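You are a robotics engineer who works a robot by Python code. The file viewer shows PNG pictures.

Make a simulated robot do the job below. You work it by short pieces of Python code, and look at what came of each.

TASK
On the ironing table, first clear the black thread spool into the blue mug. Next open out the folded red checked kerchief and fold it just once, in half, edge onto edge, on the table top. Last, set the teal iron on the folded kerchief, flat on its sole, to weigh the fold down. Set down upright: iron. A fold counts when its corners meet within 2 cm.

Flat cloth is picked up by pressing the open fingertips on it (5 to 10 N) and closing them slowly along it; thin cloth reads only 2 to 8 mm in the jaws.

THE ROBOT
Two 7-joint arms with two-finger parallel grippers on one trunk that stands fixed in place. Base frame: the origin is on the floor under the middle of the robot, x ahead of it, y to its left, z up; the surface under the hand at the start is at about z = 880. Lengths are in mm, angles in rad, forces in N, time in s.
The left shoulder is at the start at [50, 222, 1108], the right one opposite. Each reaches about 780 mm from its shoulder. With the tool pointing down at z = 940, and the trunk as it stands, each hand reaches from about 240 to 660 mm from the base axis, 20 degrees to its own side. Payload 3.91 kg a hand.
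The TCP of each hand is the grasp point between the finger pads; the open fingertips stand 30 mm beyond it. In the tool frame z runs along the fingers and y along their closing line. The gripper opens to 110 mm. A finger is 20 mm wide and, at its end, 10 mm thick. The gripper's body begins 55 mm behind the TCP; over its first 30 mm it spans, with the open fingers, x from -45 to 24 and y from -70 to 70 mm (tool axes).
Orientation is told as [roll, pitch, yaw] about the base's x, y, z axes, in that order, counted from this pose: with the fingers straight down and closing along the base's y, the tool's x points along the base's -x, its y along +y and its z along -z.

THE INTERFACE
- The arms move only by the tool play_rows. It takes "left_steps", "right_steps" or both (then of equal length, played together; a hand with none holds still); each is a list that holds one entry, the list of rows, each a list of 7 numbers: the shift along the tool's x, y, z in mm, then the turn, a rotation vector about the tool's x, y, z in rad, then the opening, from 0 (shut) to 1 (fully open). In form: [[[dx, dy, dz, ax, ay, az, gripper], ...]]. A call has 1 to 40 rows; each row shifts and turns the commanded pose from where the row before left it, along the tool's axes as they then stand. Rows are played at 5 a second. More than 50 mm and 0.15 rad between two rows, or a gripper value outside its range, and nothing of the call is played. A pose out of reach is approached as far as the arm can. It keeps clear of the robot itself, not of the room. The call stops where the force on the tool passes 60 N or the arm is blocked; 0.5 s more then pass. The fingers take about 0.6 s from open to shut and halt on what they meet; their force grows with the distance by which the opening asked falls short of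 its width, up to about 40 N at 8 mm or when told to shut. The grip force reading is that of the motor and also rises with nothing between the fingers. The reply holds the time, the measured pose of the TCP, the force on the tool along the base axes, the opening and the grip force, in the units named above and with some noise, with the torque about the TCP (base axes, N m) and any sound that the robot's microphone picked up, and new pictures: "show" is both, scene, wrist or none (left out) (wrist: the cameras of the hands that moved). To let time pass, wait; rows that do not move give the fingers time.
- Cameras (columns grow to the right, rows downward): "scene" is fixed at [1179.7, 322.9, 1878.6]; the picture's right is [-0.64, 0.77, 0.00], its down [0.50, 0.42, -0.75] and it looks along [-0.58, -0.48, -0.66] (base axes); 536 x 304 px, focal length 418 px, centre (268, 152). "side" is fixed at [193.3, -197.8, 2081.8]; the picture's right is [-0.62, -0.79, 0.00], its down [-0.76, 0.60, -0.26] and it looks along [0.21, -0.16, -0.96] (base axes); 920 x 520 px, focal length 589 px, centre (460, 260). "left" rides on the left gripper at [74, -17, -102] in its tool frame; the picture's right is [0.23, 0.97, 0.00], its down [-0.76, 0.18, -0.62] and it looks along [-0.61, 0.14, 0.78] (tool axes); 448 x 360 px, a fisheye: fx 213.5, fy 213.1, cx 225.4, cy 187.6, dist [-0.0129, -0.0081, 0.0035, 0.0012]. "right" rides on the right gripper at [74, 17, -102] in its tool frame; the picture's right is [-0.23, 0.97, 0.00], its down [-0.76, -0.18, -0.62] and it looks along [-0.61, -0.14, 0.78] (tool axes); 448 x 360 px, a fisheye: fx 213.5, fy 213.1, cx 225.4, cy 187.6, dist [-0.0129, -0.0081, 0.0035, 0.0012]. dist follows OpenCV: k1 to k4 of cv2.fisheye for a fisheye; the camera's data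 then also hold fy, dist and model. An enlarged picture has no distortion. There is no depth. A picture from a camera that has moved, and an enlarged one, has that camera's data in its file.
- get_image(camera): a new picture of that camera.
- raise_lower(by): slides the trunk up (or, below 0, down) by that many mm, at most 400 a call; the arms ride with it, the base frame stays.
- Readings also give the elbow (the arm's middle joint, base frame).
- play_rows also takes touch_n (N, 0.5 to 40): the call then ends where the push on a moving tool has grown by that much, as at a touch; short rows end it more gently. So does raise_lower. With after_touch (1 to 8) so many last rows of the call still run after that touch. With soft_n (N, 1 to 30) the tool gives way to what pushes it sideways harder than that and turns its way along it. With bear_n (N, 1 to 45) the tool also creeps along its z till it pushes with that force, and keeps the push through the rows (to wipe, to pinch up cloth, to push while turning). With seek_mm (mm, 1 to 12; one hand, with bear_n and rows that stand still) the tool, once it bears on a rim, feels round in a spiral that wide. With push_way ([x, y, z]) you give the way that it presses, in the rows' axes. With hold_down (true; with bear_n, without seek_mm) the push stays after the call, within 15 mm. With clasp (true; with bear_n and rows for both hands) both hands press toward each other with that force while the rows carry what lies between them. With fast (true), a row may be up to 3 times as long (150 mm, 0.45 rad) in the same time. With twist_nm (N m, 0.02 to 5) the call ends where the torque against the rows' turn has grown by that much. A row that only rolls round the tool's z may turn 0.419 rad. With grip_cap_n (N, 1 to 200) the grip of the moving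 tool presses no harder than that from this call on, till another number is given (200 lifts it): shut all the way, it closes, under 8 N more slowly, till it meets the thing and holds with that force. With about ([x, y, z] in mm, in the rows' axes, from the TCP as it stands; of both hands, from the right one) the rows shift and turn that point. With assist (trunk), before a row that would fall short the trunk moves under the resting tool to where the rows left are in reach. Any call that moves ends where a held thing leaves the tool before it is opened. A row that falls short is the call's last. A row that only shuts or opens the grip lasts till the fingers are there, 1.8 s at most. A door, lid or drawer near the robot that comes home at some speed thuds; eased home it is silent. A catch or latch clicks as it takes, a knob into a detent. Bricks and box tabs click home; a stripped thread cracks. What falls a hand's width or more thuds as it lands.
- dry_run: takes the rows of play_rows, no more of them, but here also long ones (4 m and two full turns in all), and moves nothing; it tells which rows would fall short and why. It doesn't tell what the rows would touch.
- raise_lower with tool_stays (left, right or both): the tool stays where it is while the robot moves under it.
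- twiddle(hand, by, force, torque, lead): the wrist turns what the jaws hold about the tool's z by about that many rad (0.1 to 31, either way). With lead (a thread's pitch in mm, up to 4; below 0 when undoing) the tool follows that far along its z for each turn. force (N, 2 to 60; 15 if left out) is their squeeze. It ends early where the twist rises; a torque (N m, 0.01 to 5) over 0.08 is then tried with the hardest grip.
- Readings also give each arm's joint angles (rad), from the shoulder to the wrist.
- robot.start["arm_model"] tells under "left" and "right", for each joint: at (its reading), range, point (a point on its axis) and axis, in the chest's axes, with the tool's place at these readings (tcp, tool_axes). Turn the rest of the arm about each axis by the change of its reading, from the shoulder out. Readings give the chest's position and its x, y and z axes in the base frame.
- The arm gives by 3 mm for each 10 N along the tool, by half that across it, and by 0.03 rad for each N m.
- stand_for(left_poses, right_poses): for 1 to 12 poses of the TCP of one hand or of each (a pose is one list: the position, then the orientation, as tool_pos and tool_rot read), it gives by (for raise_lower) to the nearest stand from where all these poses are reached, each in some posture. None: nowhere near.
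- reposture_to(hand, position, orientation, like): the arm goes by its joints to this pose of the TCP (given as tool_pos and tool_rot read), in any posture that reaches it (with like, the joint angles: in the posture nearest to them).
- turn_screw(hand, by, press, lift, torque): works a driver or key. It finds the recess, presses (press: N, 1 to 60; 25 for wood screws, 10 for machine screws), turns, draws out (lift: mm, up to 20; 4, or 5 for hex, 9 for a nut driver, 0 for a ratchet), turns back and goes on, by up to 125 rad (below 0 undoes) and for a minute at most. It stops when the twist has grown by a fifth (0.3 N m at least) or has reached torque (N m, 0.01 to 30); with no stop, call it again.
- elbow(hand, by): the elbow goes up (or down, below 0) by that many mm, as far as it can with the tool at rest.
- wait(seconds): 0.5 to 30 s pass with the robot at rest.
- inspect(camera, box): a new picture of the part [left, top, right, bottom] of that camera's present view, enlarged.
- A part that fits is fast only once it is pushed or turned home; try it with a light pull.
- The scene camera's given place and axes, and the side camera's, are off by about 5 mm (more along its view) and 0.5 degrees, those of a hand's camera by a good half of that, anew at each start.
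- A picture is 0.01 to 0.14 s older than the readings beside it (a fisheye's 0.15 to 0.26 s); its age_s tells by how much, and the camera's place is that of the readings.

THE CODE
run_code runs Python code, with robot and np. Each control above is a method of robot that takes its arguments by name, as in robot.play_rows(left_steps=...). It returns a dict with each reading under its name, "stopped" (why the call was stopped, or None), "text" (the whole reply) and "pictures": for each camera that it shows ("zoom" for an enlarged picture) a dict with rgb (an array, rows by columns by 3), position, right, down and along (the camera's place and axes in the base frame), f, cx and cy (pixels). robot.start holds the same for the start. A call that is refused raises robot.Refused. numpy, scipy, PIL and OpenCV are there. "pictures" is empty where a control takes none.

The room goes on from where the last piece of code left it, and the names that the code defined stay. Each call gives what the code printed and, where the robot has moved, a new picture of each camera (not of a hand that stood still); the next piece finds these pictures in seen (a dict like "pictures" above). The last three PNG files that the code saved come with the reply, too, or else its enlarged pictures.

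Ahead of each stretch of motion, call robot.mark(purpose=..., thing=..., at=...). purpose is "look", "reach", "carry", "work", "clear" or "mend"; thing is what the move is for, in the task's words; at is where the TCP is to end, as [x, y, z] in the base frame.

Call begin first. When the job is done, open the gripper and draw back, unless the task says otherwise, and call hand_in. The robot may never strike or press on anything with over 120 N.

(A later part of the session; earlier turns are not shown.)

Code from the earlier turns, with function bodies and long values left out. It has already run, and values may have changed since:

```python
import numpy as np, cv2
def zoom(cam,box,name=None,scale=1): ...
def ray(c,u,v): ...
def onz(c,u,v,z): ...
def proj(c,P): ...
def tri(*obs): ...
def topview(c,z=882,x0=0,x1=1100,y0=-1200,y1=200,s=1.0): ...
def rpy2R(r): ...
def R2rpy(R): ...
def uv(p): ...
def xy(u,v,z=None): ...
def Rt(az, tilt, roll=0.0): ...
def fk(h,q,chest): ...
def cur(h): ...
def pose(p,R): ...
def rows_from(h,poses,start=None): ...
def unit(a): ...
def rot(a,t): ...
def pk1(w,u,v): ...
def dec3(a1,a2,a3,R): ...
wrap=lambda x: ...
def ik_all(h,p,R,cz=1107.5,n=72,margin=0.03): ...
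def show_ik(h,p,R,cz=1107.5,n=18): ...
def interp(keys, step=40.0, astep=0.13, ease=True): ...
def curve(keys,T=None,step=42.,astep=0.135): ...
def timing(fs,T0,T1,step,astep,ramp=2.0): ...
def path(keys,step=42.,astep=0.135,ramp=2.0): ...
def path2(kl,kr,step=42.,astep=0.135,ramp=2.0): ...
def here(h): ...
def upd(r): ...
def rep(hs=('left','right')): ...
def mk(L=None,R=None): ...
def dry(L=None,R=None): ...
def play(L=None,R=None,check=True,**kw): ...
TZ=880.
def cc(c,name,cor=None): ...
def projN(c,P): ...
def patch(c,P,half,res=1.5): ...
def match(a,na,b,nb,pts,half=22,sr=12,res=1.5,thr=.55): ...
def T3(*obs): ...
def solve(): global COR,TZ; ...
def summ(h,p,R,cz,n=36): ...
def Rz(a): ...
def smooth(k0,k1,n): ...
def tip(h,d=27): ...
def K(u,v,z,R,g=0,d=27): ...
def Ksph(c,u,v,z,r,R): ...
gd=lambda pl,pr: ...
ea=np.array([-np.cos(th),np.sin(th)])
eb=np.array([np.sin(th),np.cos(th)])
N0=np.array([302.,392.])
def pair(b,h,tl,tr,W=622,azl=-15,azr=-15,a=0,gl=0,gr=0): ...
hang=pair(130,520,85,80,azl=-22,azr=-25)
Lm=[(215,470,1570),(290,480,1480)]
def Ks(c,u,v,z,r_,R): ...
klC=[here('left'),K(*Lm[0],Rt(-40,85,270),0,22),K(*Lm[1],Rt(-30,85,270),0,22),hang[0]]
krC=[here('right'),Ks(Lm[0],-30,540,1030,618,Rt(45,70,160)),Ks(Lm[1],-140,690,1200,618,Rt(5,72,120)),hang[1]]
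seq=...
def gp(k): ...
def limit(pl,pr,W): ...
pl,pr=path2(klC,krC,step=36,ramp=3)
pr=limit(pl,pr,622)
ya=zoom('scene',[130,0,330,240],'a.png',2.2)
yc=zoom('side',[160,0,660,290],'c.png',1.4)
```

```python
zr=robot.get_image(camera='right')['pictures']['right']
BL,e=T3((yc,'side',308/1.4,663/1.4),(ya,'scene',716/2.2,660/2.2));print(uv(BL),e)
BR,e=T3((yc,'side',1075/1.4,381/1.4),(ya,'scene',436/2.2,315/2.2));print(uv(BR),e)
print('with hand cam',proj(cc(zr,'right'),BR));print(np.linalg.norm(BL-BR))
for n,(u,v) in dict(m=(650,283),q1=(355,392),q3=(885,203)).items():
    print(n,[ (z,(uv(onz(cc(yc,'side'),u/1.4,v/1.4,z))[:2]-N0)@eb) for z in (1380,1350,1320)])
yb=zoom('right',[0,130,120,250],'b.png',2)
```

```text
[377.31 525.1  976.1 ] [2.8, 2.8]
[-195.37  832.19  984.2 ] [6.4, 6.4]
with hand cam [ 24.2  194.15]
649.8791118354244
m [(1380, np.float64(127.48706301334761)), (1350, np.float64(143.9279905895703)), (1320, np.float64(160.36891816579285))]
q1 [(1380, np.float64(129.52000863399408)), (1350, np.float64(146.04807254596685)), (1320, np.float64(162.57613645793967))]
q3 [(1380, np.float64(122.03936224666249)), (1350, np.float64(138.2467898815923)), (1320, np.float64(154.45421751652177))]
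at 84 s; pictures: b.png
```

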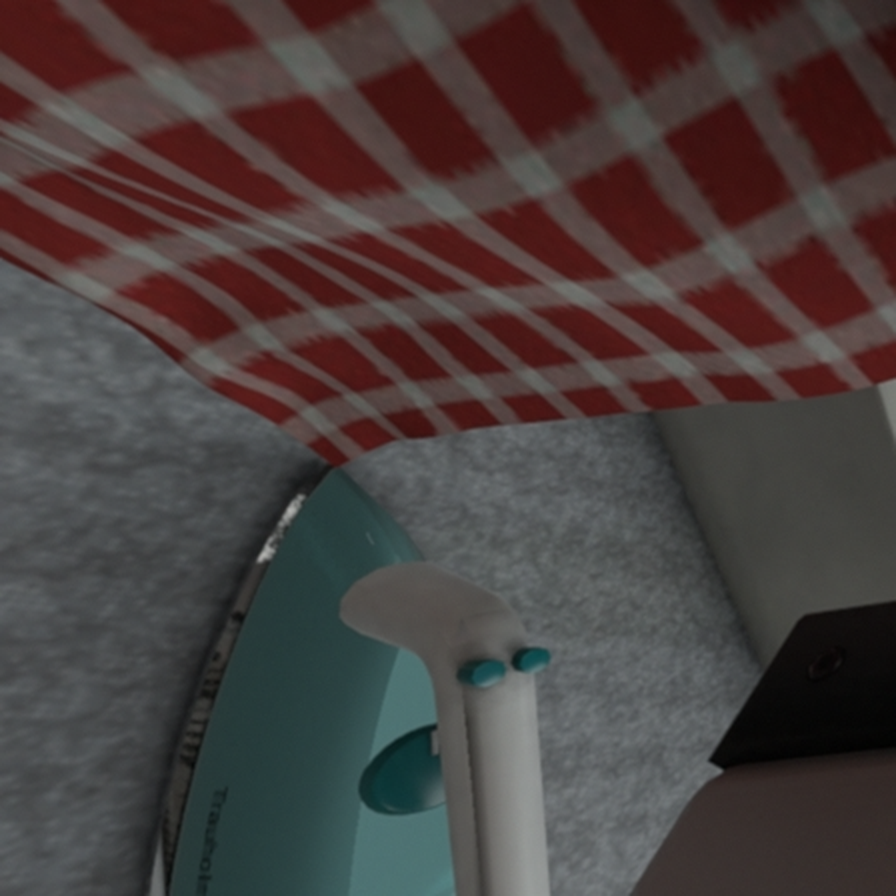

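```python
BR,e=T3((yc,'side',1075/1.4,381/1.4),(yb,'right',336/2,466/2));print(uv(BR),e,np.linalg.norm(BL-BR))
A0=-8
kL,kR=pair(215,470,82,78,W=636,azl=-22,azr=-28,a=A0)
pl=smooth(here('left'),kL,8);pr=smooth(here('right'),kR,8)
robot.mark(purpose='work',thing='red checked kerchief: lay it open on the table',at=[float(x) for x in pair(-212,15,20,15,W=636,a=A0)[1][0]])
r=play(pl,pr)
print(np.linalg.norm(tip('left',22)-tip('right',22)))
```

```text
[-198.56  837.64  959.  ] [0.5, 0.5] 655.4373272861411
left pos [ 678.9 -102.7 1351.8] uv [ 407.  553. 1352.] z-axis [ 0.92 -0.37 -0.13] F [0.3, -0.6, -0.6] w 2.0 gf 39.9 elbow [302.5, 170.8, 1392.9] q [2.159, -0.117, -2.164, 0.946, -2.189, 0.447, -0.028]
right pos [ 516.9 -715.6 1352.5] uv [-141.  872. 1352.] z-axis [ 0.86 -0.46 -0.21] F [0.2, -0.6, 0.3] w 2.2 gf 39.8 elbow [106.4, -482.1, 1373.6] q [-0.244, 2.082, -0.016, 1.03, -1.058, 0.234, -1.56]
t 85.7 chest [0.3, -0.8, 1237.5] stopped None
  > left joints allow a turn about the tool's z of: [3.316, -3.84]
  > right joints allow a turn about the tool's z of: [6.283, -1.571]
636.1084711269258
at 86 s; pictures: scene, right, left, side
```

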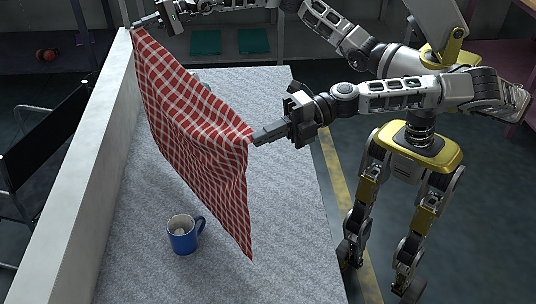

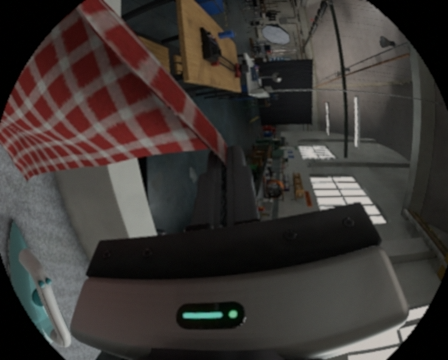

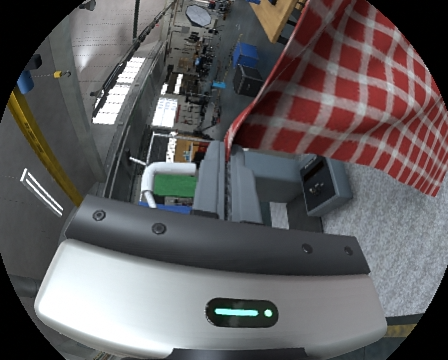

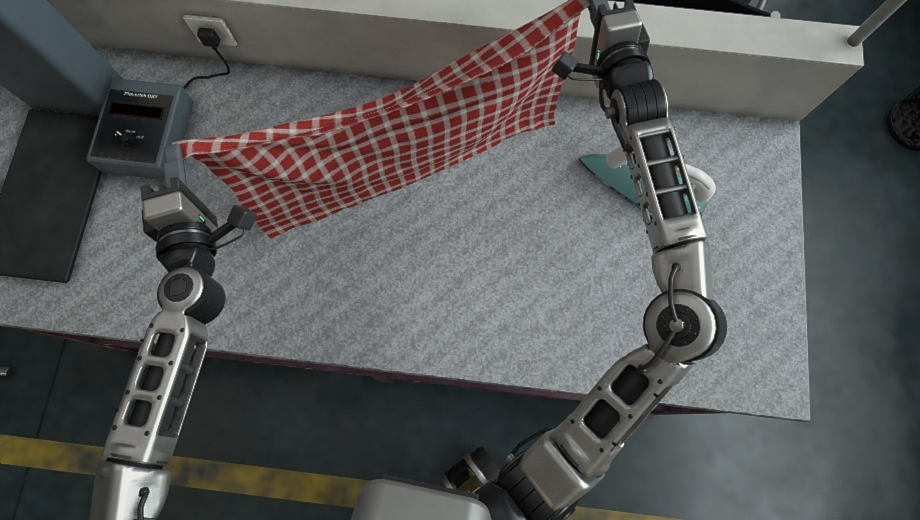

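```python
for i in range(3): z=robot.get_image(camera='side')
ya=zoom('scene',[100,15,300,275],'a.png',2.2)
yc=zoom('side',[150,0,630,260],'c.png',1.4)
yb=zoom('left',[190,40,330,180],'b.png',2)
```

```text
at 88 s; pictures: a.png, c.png, b.png
```

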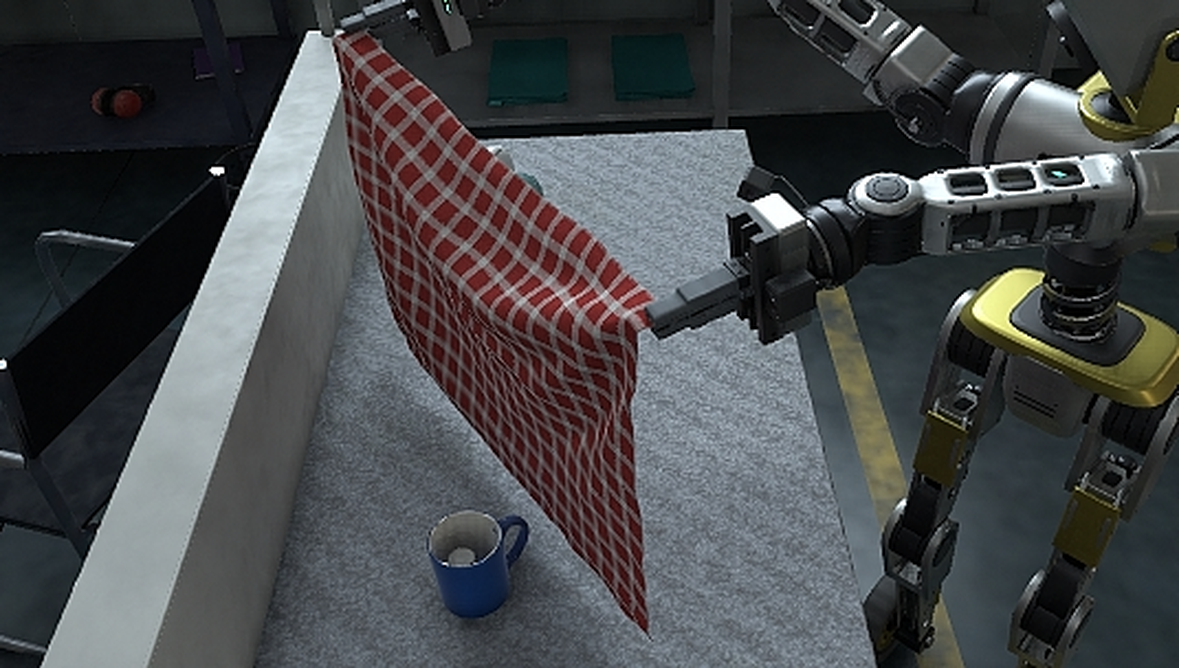

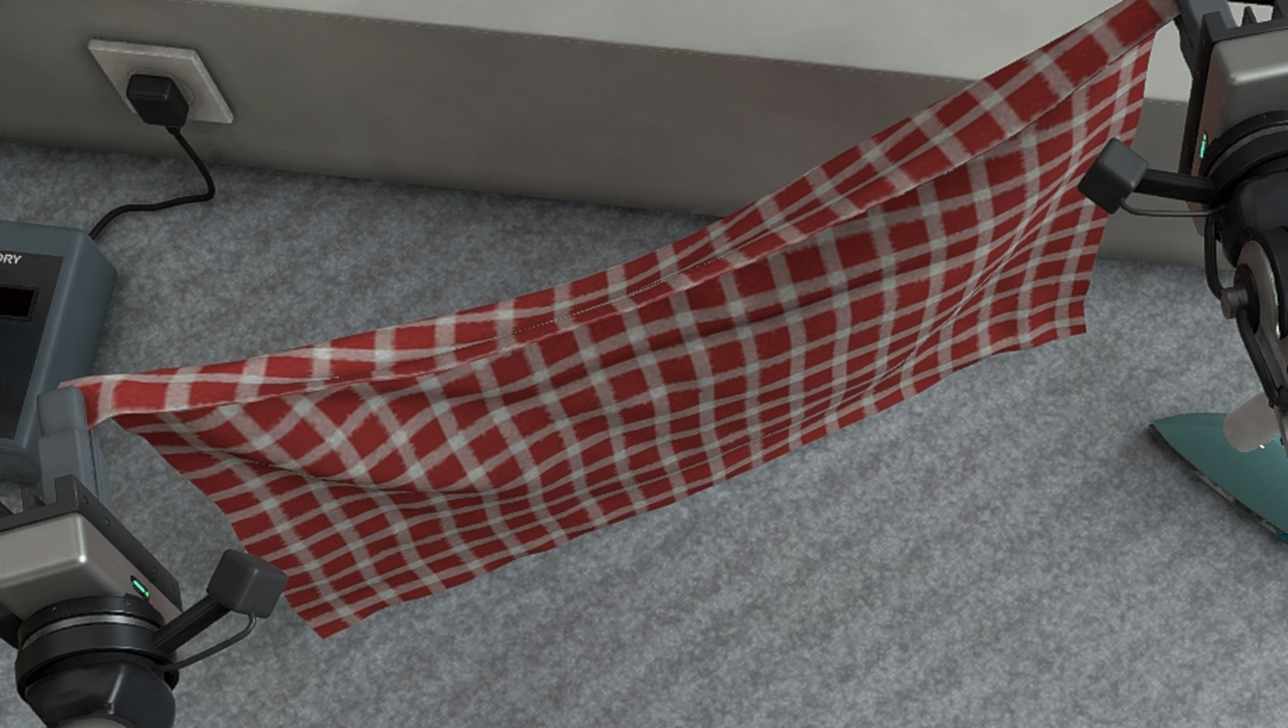

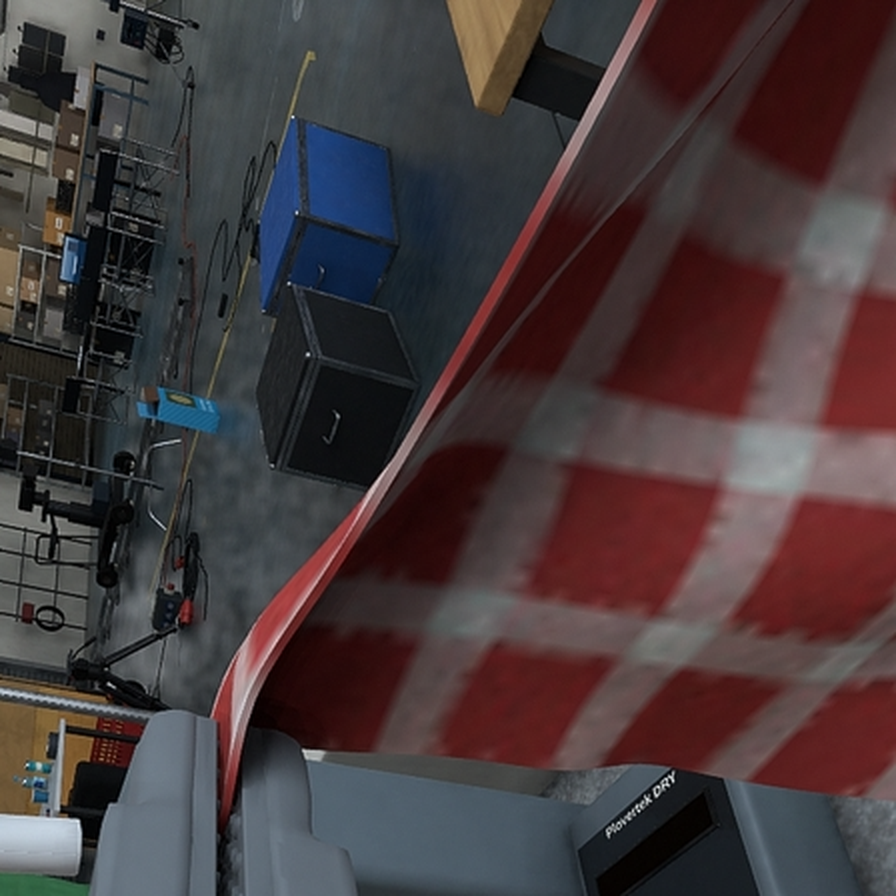

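```python
def ab(P): q=uv(P);d=q[:2]-N0;return np.array([d@ea,d@eb,q[2]-TZ]).round(1)
BL,e=T3((yc,'side',324/1.4,639/1.4),(ya,'scene',651/2.2,636/2.2));print('BL',ab(BL),e)
print('BR',ab(onz(cc(yc,'side'),1086/1.4,333/1.4,912)))
W=641
keys=[pair(195,425,78,74,W,azl=-21,azr=-26,a=A0),pair(60,290,62,58,W,a=A0),pair(-100,125,40,35,W,a=A0),pair(-212,16,22,18,W,a=A0)]
pl,pr=path2([here('left')]+[k[0] for k in keys],[here('right')]+[k[1] for k in keys],step=34,ramp=3);pr=limit(pl,pr,W)
print(len(pl),[round(np.linalg.norm(gp(a)-gp(b))) for a,b in zip(pl,pr)])
seq=[pair(-120,240,45,45,W),pair(0,460,70,70,W),pair(225,240,75,75,W,azl=-25,azr=-30),pair(100,150,55,55,W),pair(0,14,42,42,W)]
print(dry(pl+[x[0] for x in seq],pr+[x[1] for x in seq]))
r=play(pl,pr)
```

```text
BL [ -1.  227.8  46.9] [2.2, 2.2]
BR [650.  235.2  33.2]
21 [637, 639, 641, 641, 641, 641, 641, 641, 641, 641, 641, 641, 641, 641, 641, 641, 641, 641, 641, 641, 641]
every row is in reach
left pos [279.4   0.9 917.1] uv [198. 197. 917.] z-axis [ 0.35 -0.1  -0.93] F [0.4, 0.1, -0.1] w 2.0 gf 39.5 elbow [341.8, 183.2, 1295.2] q [1.806, -0.079, -2.314, 2.218, -2.26, 1.044, 0.723]
right pos [ 119.1 -615.4  918.3] uv [-351.  519.  918.] z-axis [ 0.31 -0.09 -0.95] F [1.9, -0.1, 6.8] w 2.2 gf 39.9 elbow [-71.4, -478.1, 1327.0] q [0.881, 2.162, -1.908, 1.773, -0.888, 0.339, -2.246]
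t 92.7 chest [-1.6, 0.4, 1238.4] stopped None
  > left joints allow a turn about the tool's z of: [1.222, -3.316]
  > right joints allow a turn about the tool's z of: [6.283, -1.047]
at 93 s; pictures: scene, right, left, side
```

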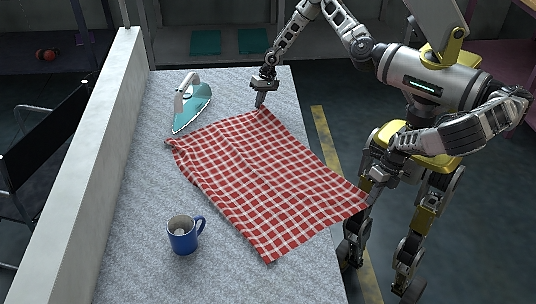

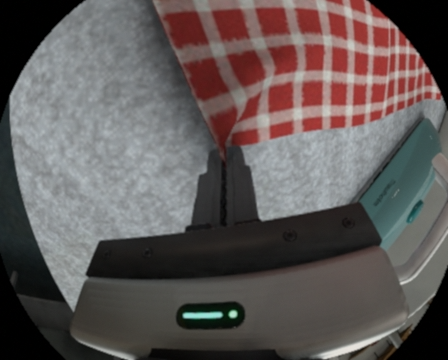

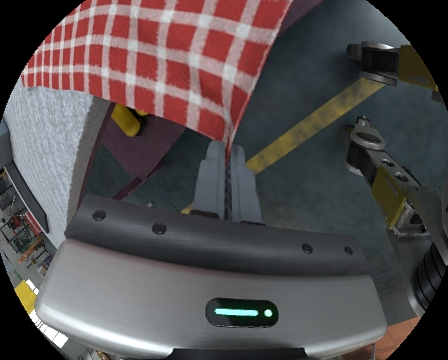

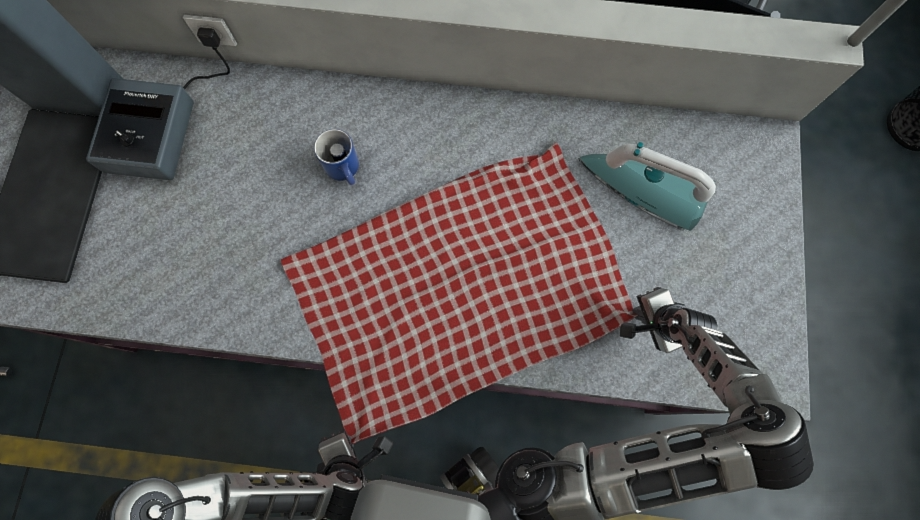

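```python
yc=zoom('side',[260,130,660,450],'c.png',1.5)
yb=zoom('side',[430,135,590,205],'b.png',1)
ya=zoom('scene',[150,125,240,205],'a.png',2)
```

```text
at 93 s; pictures: c.png, b.png, a.png
```

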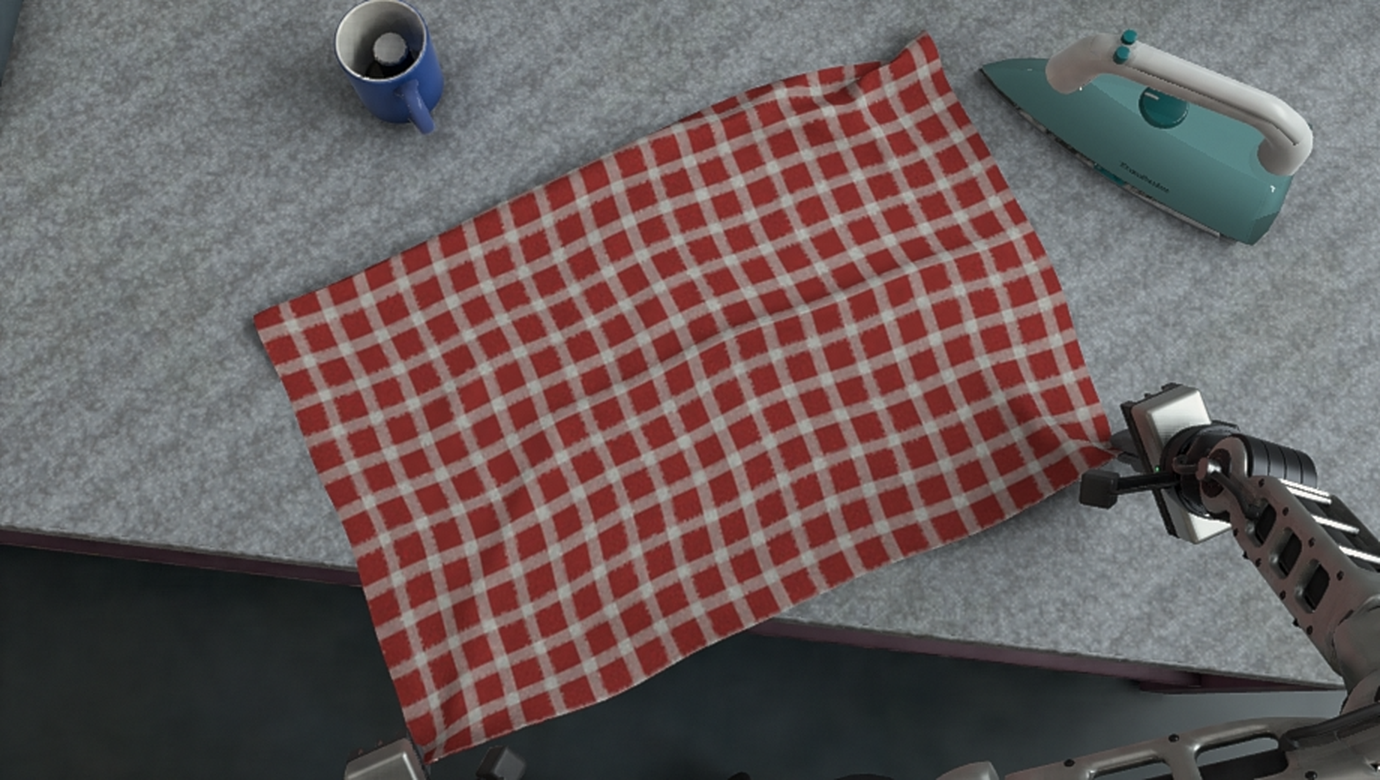

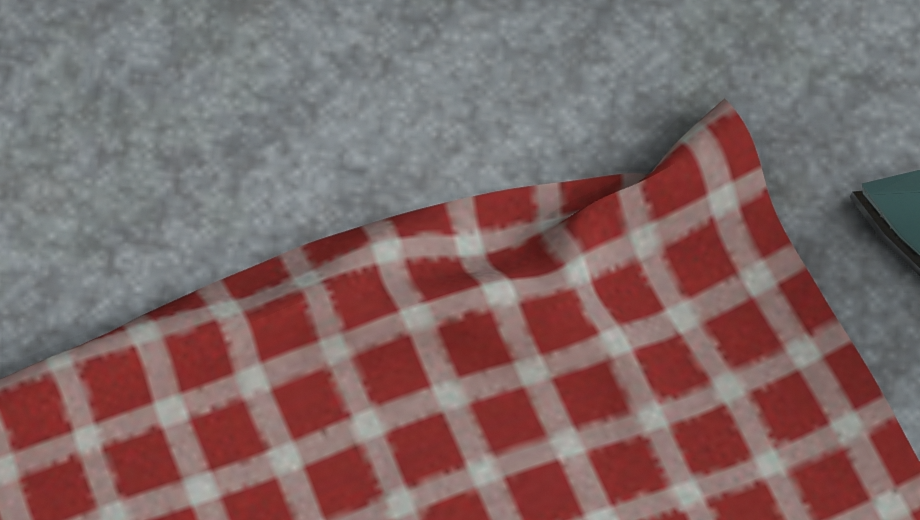

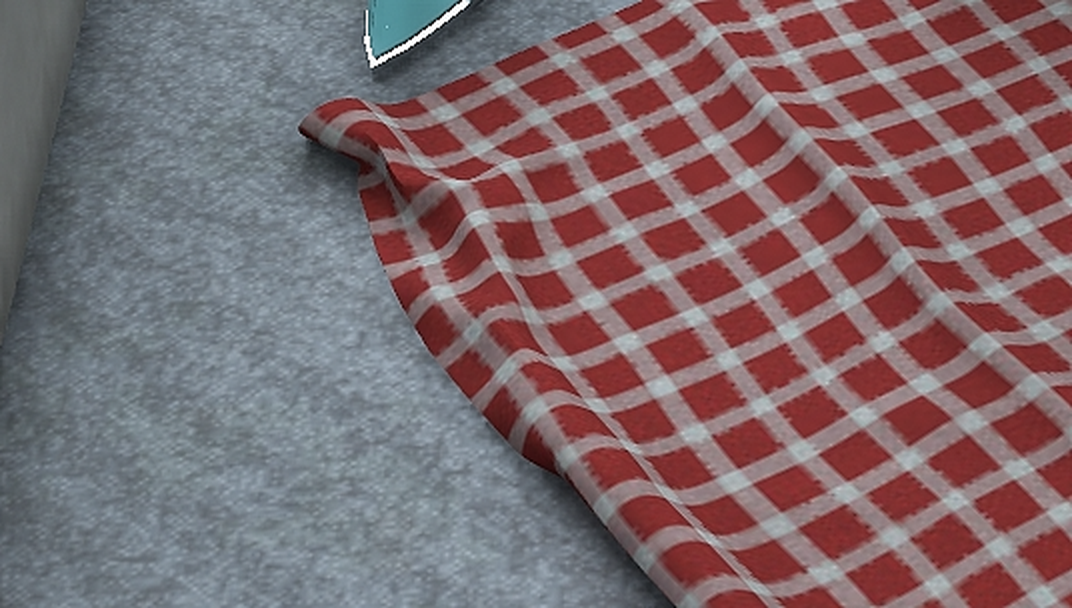

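```python
c=cc(yc,'side')
for n,(u,v) in dict(FL=(254,318),FR=(925,33),NL=(428,765),NR=(1113,455)).items(): print(n,ab(onz(c,u/1.5,v/1.5,884)))
W=642
keys=[pair(-160,190,42,40,W,a=A0),pair(-100,380,62,62,W,a=A0),pair(-65,492,70,70,W,a=A0)]
pl,pr=path2([here('left')]+[k[0] for k in keys],[here('right')]+[k[1] for k in keys],step=34,ramp=3.5);pr=limit(pl,pr,W)
seq=[pair(65,405,72,72,W,a=A0),pair(150,325,74,72,W,a=A0),pair(218,238,74,70,W,azl=-20,azr=-24,a=A0),pair(130,195,62,60,W,a=A0),pair(50,130,50,50,W,a=A0),pair(0,25,42,42,W,a=A0)]
print(len(pl),dry(pl+[x[0] for x in seq],pr+[x[1] for x in seq]))
robot.mark(purpose='work',thing='red checked kerchief: fold it in half',at=[float(x) for x in seq[-1][1][0]])
r=play(pl,pr)
```

```text
FL [ -5.7 188.2   5.2]
FR [643.3 202.3   5.2]
NL [   2.2 -216.1    5.2]
NR [ 619.3 -210.9    5.2]
18 every row is in reach
left pos [ 407.5  -34.7 1379.7] uv [ 264.  313. 1380.] z-axis [ 0.91 -0.24 -0.34] F [0.3, -0.5, 0.1] w 2.0 gf 40.1 elbow [199.2, 293.8, 1485.4] q [2.616, 0.307, -1.765, 2.002, -1.861, 1.182, 0.075]
right pos [ 247.1 -658.  1375.3] uv [-291.  640. 1375.] z-axis [ 0.9  -0.24 -0.36] F [0.3, 0.3, 0.2] w 1.8 gf 40.0 elbow [-128.1, -430.3, 1350.0] q [1.063, 2.417, -0.894, 1.574, -0.637, 0.771, -2.121]
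t 97.0 chest [0.3, 0.1, 1236.1] stopped None
  > left joints allow a turn about the tool's z of: [3.142, -3.491]
  > right joints allow a turn about the tool's z of: [5.411, -1.047]
at 97 s; pictures: scene, right, left, side
```

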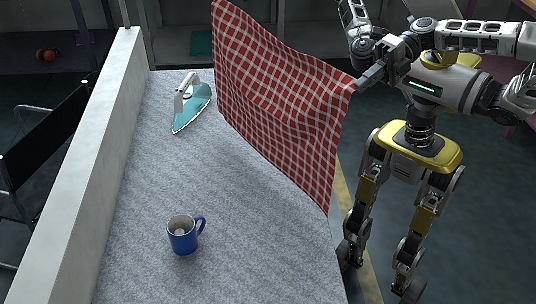

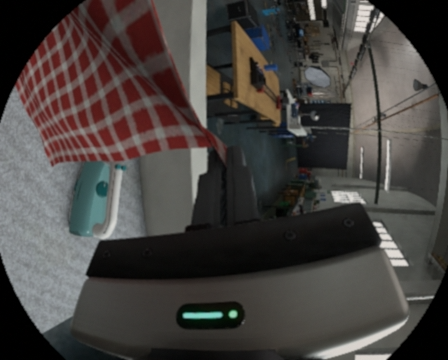

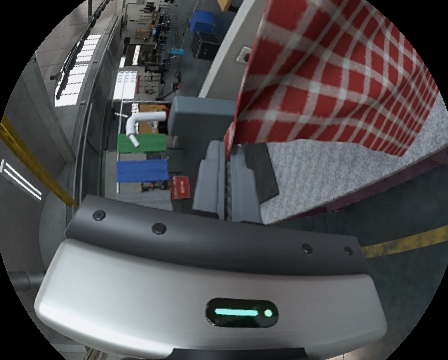

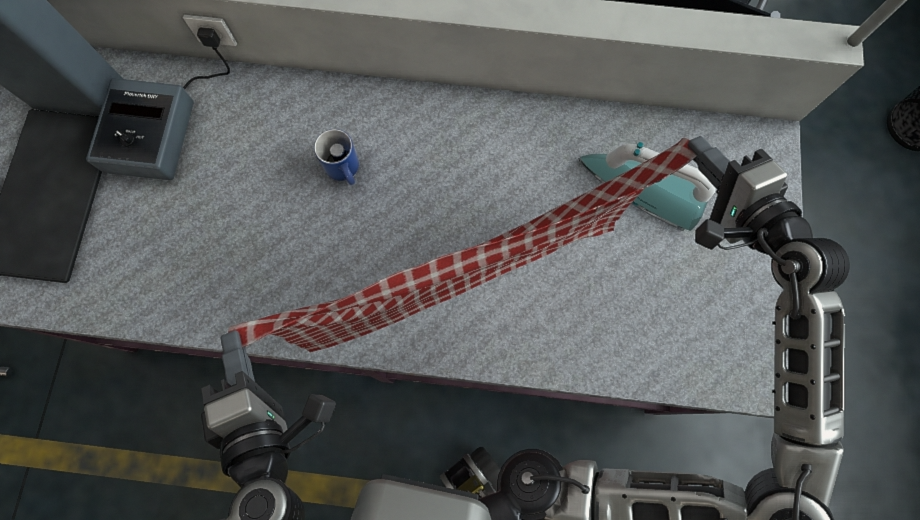

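```python
for i in range(6): z=robot.get_image(camera='side')
ya=zoom('scene',[190,90,360,230],'a.png',2.2)
yc=zoom('side',[260,190,640,370],'c.png',1.4)
print(ab(tip('left',22)),ab(tip('right',22)))
```

```text
[ -6.5 -67.2 493.4] [637.1 -61.  488.6]
at 99 s; pictures: a.png, c.png
```

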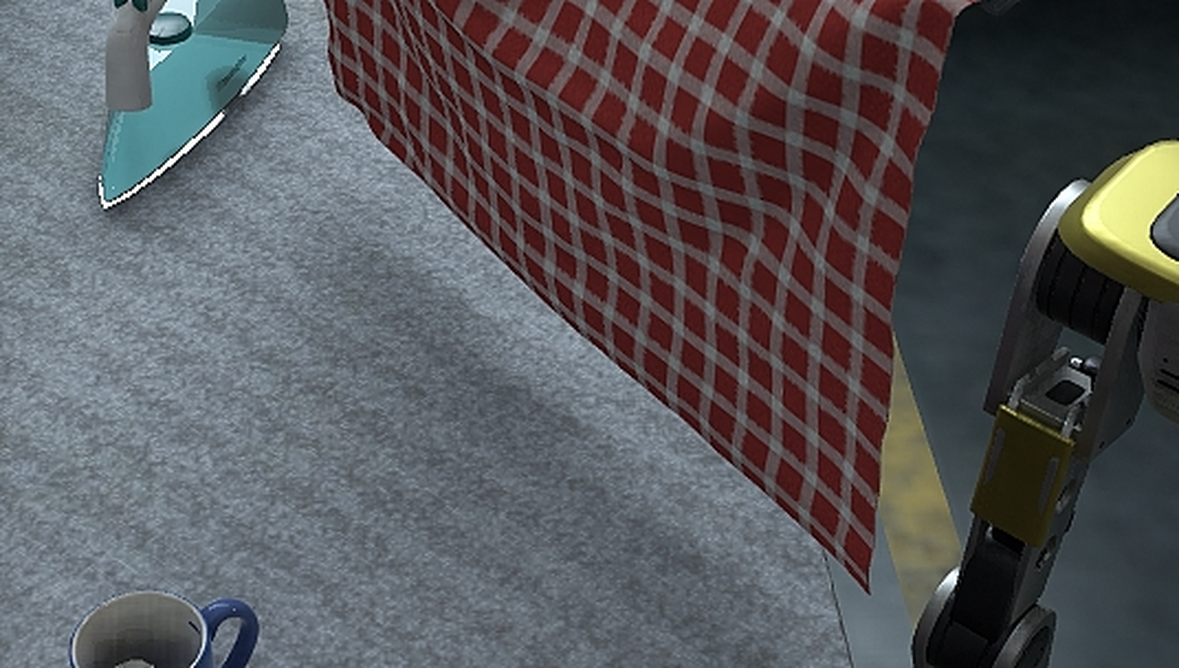

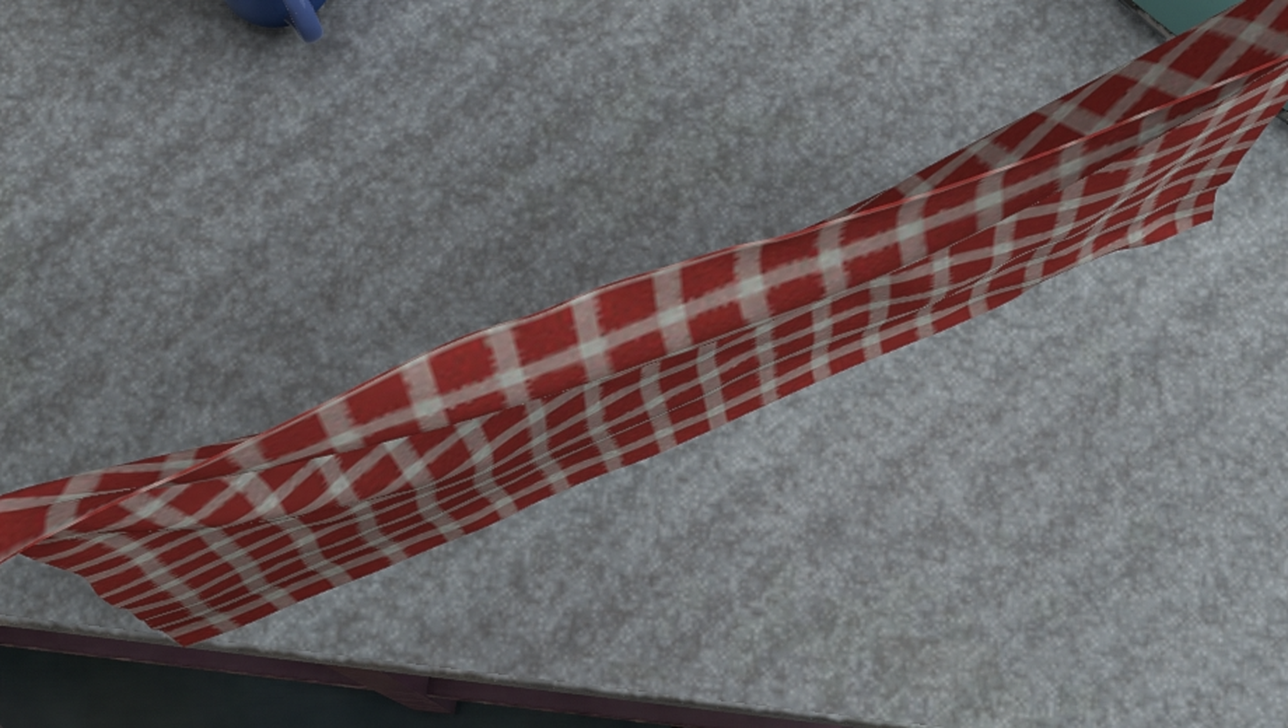

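```python
BL,e=T3((yc,'side',184/1.4,646/1.4),(ya,'scene',869/2.2,595/2.2));print('BL',ab(BL),e)
BR,e=T3((yc,'side',1212/1.4,219/1.4),(ya,'scene',338/2.2,93/2.2));print('BR',ab(BR),e)
poly=np.array([(338,93),(362,110),(380,140),(440,195),(520,272),(600,350),(680,422),(760,492),(830,553),(869,595)])/2.2
dense=np.concatenate([np.linspace(a,b,30) for a,b in zip(poly[:-1],poly[1:])])
for u,v in [(400,560),(570,487),(720,425),(880,355),(1040,285)]:
    best=min((T3((yc,'side',u/1.4,v/1.4),(ya,'scene',*d)) for d in dense),key=lambda x:x[1][0]);print(ab(best[0]),best[1])
```

```text
BL [ -3.9 -50.1  57.5] [0.2, 0.2]
BR [650.5 -53.9  49.6] [0.4, 0.4]
[125.7 -52.1  52.9] [0.4, 0.4]
[231.3 -51.2  47.9] [0.4, 0.4]
[327.  -51.4  46.7] [0.2, 0.2]
[430.9 -50.8  49. ] [0.0, 0.0]
[536.8 -50.   49.1] [0.4, 0.4]
at 99 s; pictures: none, as the robot has not moved
```

```python
keys=[pair(-30,464,70,70,W,a=A0),pair(20,436,71,71,W,a=A0),pair(80,396,72,72,W,a=A0),pair(155,325,74,72,W,azl=-17,azr=-19,a=A0),pair(212,238,72,68,W,azl=-20,azr=-24,a=A0)]
pl,pr=path2([here('left')]+[k[0] for k in keys],[here('right')]+[k[1] for k in keys],step=32,ramp=2.5);pr=limit(pl,pr,W+1)
print([ab(gp(k))[1:].round().tolist() for k in pl])
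r=play(pl,pr)
```

```text
[[-60.0, 487.0], [-42.0, 472.0], [-15.0, 455.0], [13.0, 440.0], [40.0, 424.0], [66.0, 406.0], [92.0, 387.0], [116.0, 366.0], [138.0, 344.0], [159.0, 320.0], [178.0, 294.0], [196.0, 267.0], [207.0, 247.0], [212.0, 238.0]]
left pos [ 678.8 -105.9 1124.2] uv [ 405.  555. 1124.] z-axis [ 0.89 -0.33 -0.31] F [-0.1, -0.3, 0.3] w 2.0 gf 40.2 elbow [339.9, 170.0, 1279.6] q [1.754, -0.12, -2.14, 0.998, -2.632, 0.586, 0.237]
right pos [ 514.1 -724.4 1124.9] uv [-149.  876. 1125.] z-axis [ 0.85 -0.38 -0.37] F [0.9, 1.2, -0.3] w 1.8 gf 40.1 elbow [102.2, -509.7, 1178.8] q [0.483, 1.34, -0.279, 1.051, -1.805, 0.461, -1.684]
t 102.5 chest [0.3, -0.3, 1235.3] stopped None
  > left joints allow a turn about the tool's z of: [3.665, -3.316]
  > right joints allow a turn about the tool's z of: [5.411, -1.222]
at 103 s; pictures: scene, right, left, side
```

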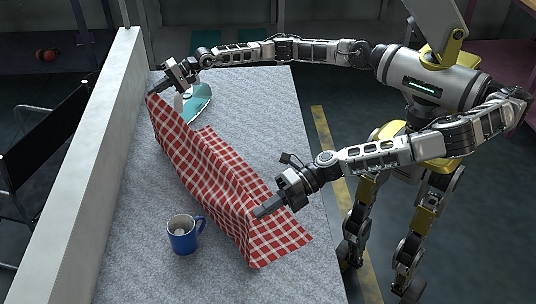

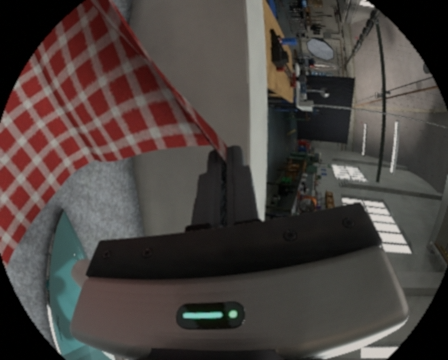

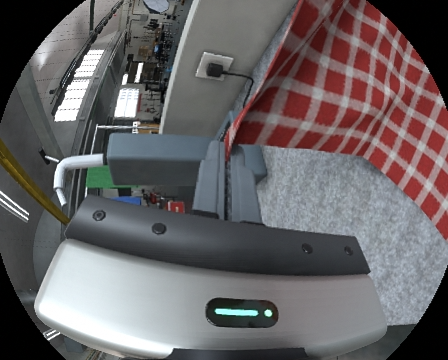

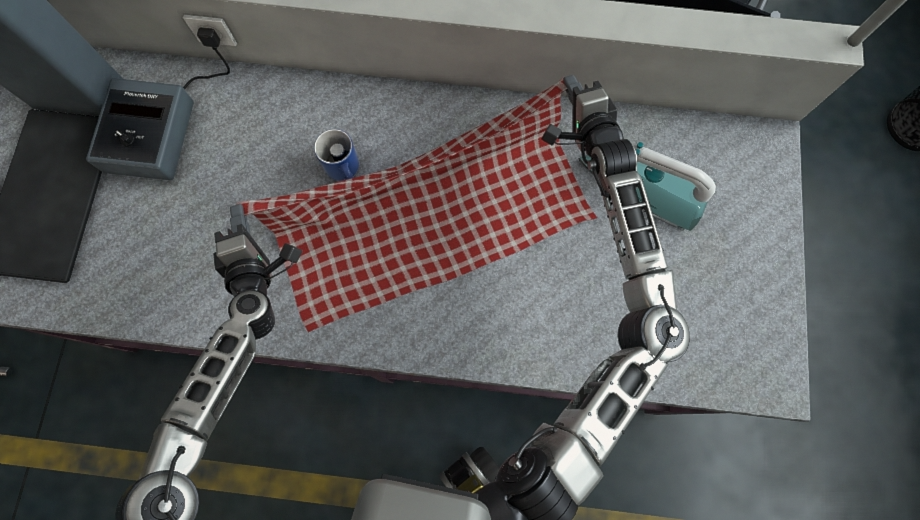

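```python
y1=zoom('side',[285,305,345,345],'a.png',1)
y2=zoom('side',[565,195,625,235],'b.png',1)
y3=zoom('scene',[235,205,325,280],'c.png',2)
y4=zoom('scene',[185,112,235,145])
def red_mask(rgb):
    a=rgb.astype(int);return (a[...,0]-a[...,1]>25)
```

```text
at 103 s; pictures: a.png, b.png, c.png
```

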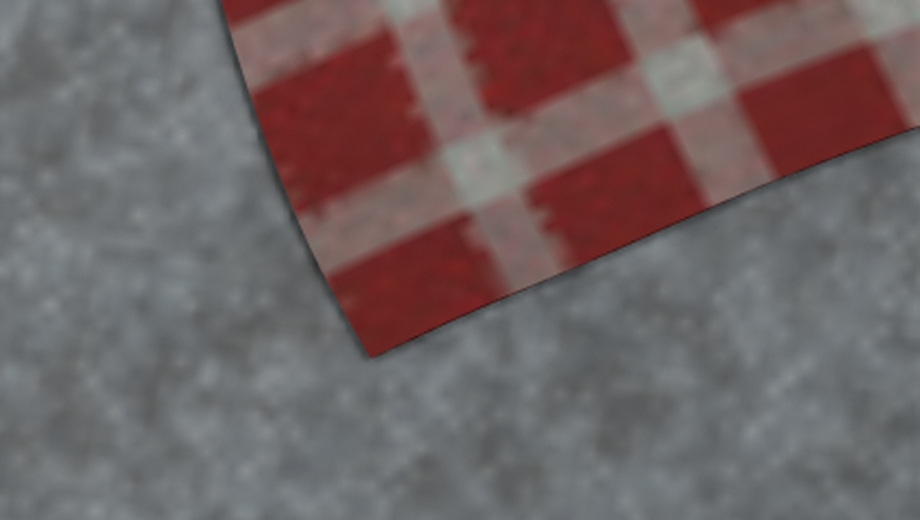

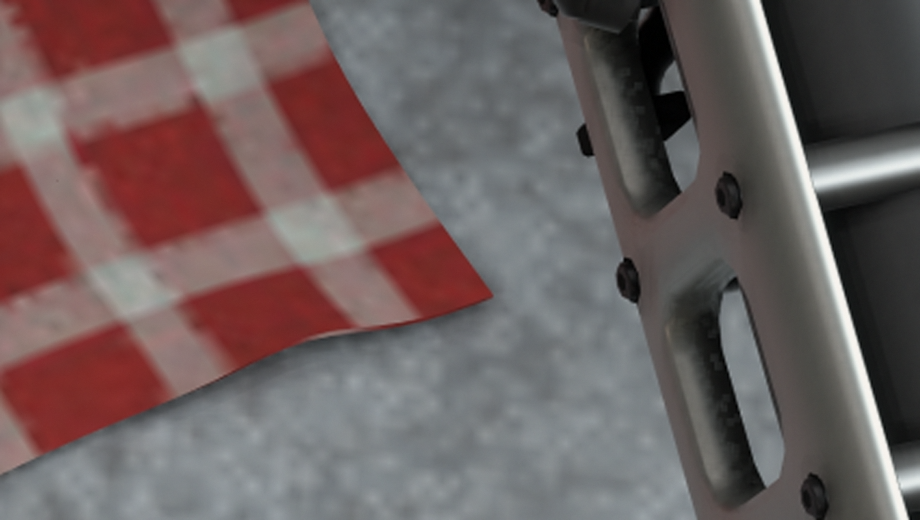

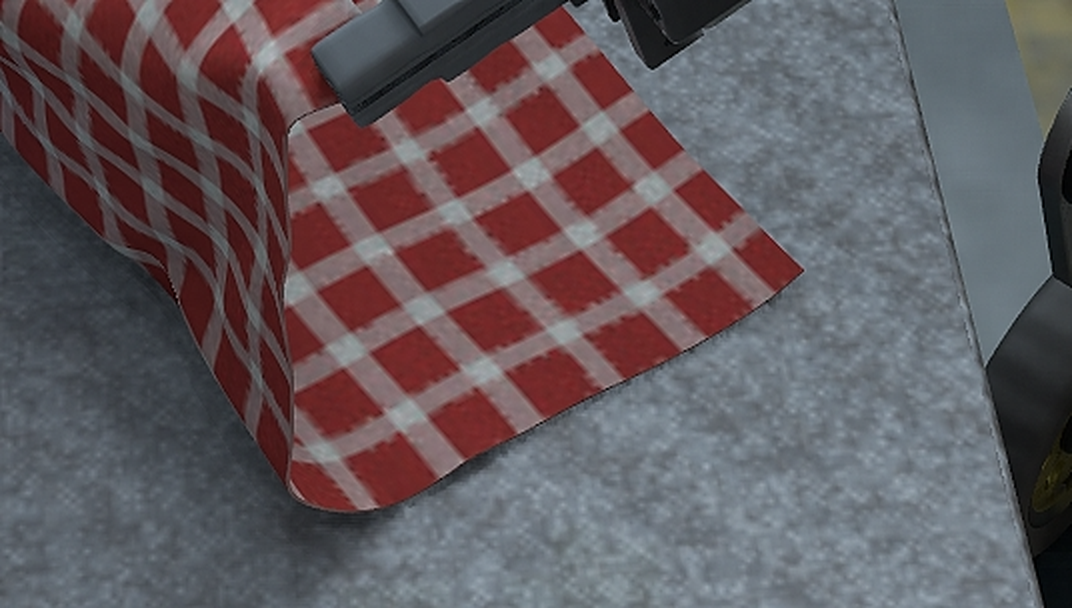

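```python
TL,e=T3((y1,'side',371,357),(y3,'scene',804/2,270/2));print('TL',ab(TL),uv(TL),e)
TL=onz(cc(y1,'side'),371,357,TZ+2);TR=onz(cc(y2,'side'),493,296,TZ+2);print(ab(TL),ab(TR),np.linalg.norm(TL-TR))
tl,tr=ab(TL),ab(TR)
def place(db,h,tilt,gl=0,gr=0,dl=(0,0),dr=(0,0)):
    l=N0+ea*(tl[0]+9+dl[0])+eb*(tl[1]+15+db+dl[1]);r_=N0+ea*(tr[0]-6+dr[0])+eb*(tr[1]+11+db+dr[1])
    return K(l[0],l[1],TZ+h,Rt(-15,tilt,270),gl,22),K(r_[0],r_[1],TZ+h,Rt(-15,tilt,90),gr,22)
keys=[place(130,208,62),place(55,140,52),place(10,62,46)]
pl,pr=path2([here('left')]+[k[0] for k in keys],[here('right')]+[k[1] for k in keys],step=30,ramp=3)
print([round(np.linalg.norm(gp(a)-gp(b))) for a,b in zip(pl,pr)])
f=place(0,24,45);print(dry(pl+[f[0]],pr+[f[1]]))
r=play(pl,pr)
```

```text
TL [-5.  23.3  1.3] [317.99 409.63 880.1 ] [0.1, 0.1]
[-4.9 23.2  2. ] [649.7  10.9   2. ] 654.6373830962602
[642, 642, 641, 639, 639, 640, 640, 640, 640, 640, 640]
every row is in reach
left pos [519.1 -75.9 954.9] uv [313. 421. 955.] z-axis [ 0.7  -0.18 -0.7 ] F [0.3, -0.3, 0.2] w 2.0 gf 40.0 elbow [343.9, 181.9, 1261.3] q [1.696, -0.072, -2.244, 1.515, -2.41, 0.894, 0.326]
right pos [ 338.8 -687.2  956.6] uv [-246.  725.  957.] z-axis [ 0.7  -0.19 -0.69] F [-0.3, 0.7, -0.2] w 1.8 gf 40.0 elbow [20.0, -519.8, 1260.3] q [0.824, 1.77, -1.578, 1.356, -0.133, 0.23, -2.834]
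t 106.2 chest [-0.9, -0.4, 1236.6] stopped None
  > left joints allow a turn about the tool's z of: [3.665, -3.316]
  > right joints allow a turn about the tool's z of: [6.283, -0.873]
at 106 s; pictures: scene, right, left, side
```

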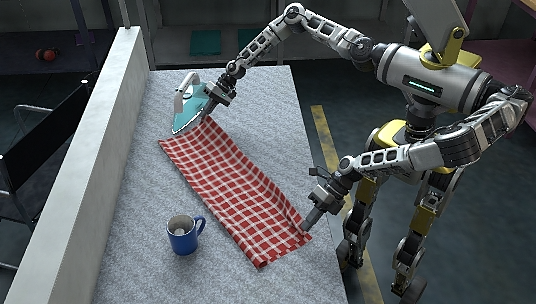

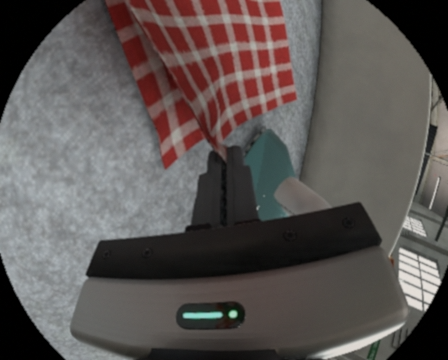

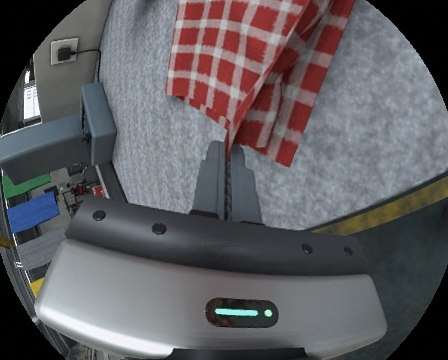

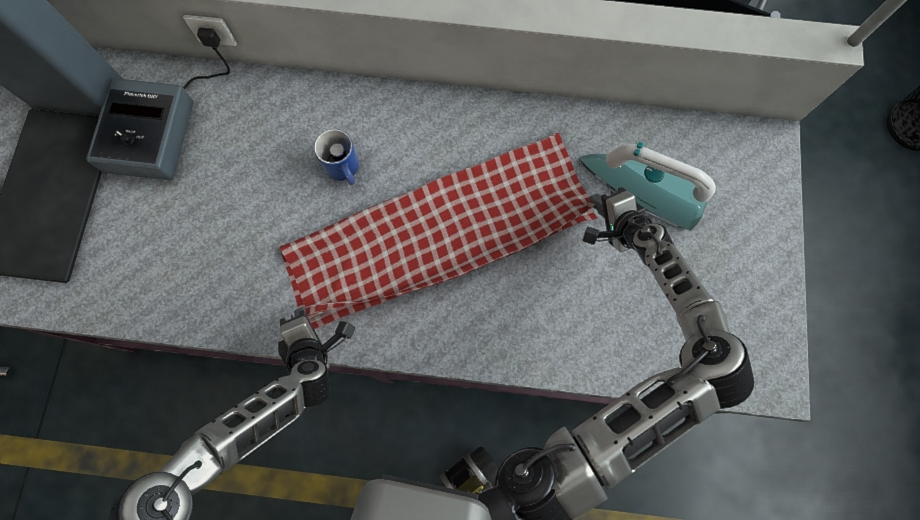

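```python
y1=zoom('left',[150,40,330,190],'a.png',2)
y2=zoom('right',[130,50,310,190],'b.png',2)
y3=zoom('scene',[150,105,330,280],'c.png',2.4)
print(ab(tip('left',22)),ab(tip('right',22)))
print(proj(cc(y1,'left'),TL)*2,proj(cc(y2,'right'),TR)*2)
```

```text
[ 4.4 46.4 60.8] [641.6  30.5  62.5]
[622.52 740.77] [226.6 707.9]
at 106 s; pictures: a.png, b.png, c.png
```

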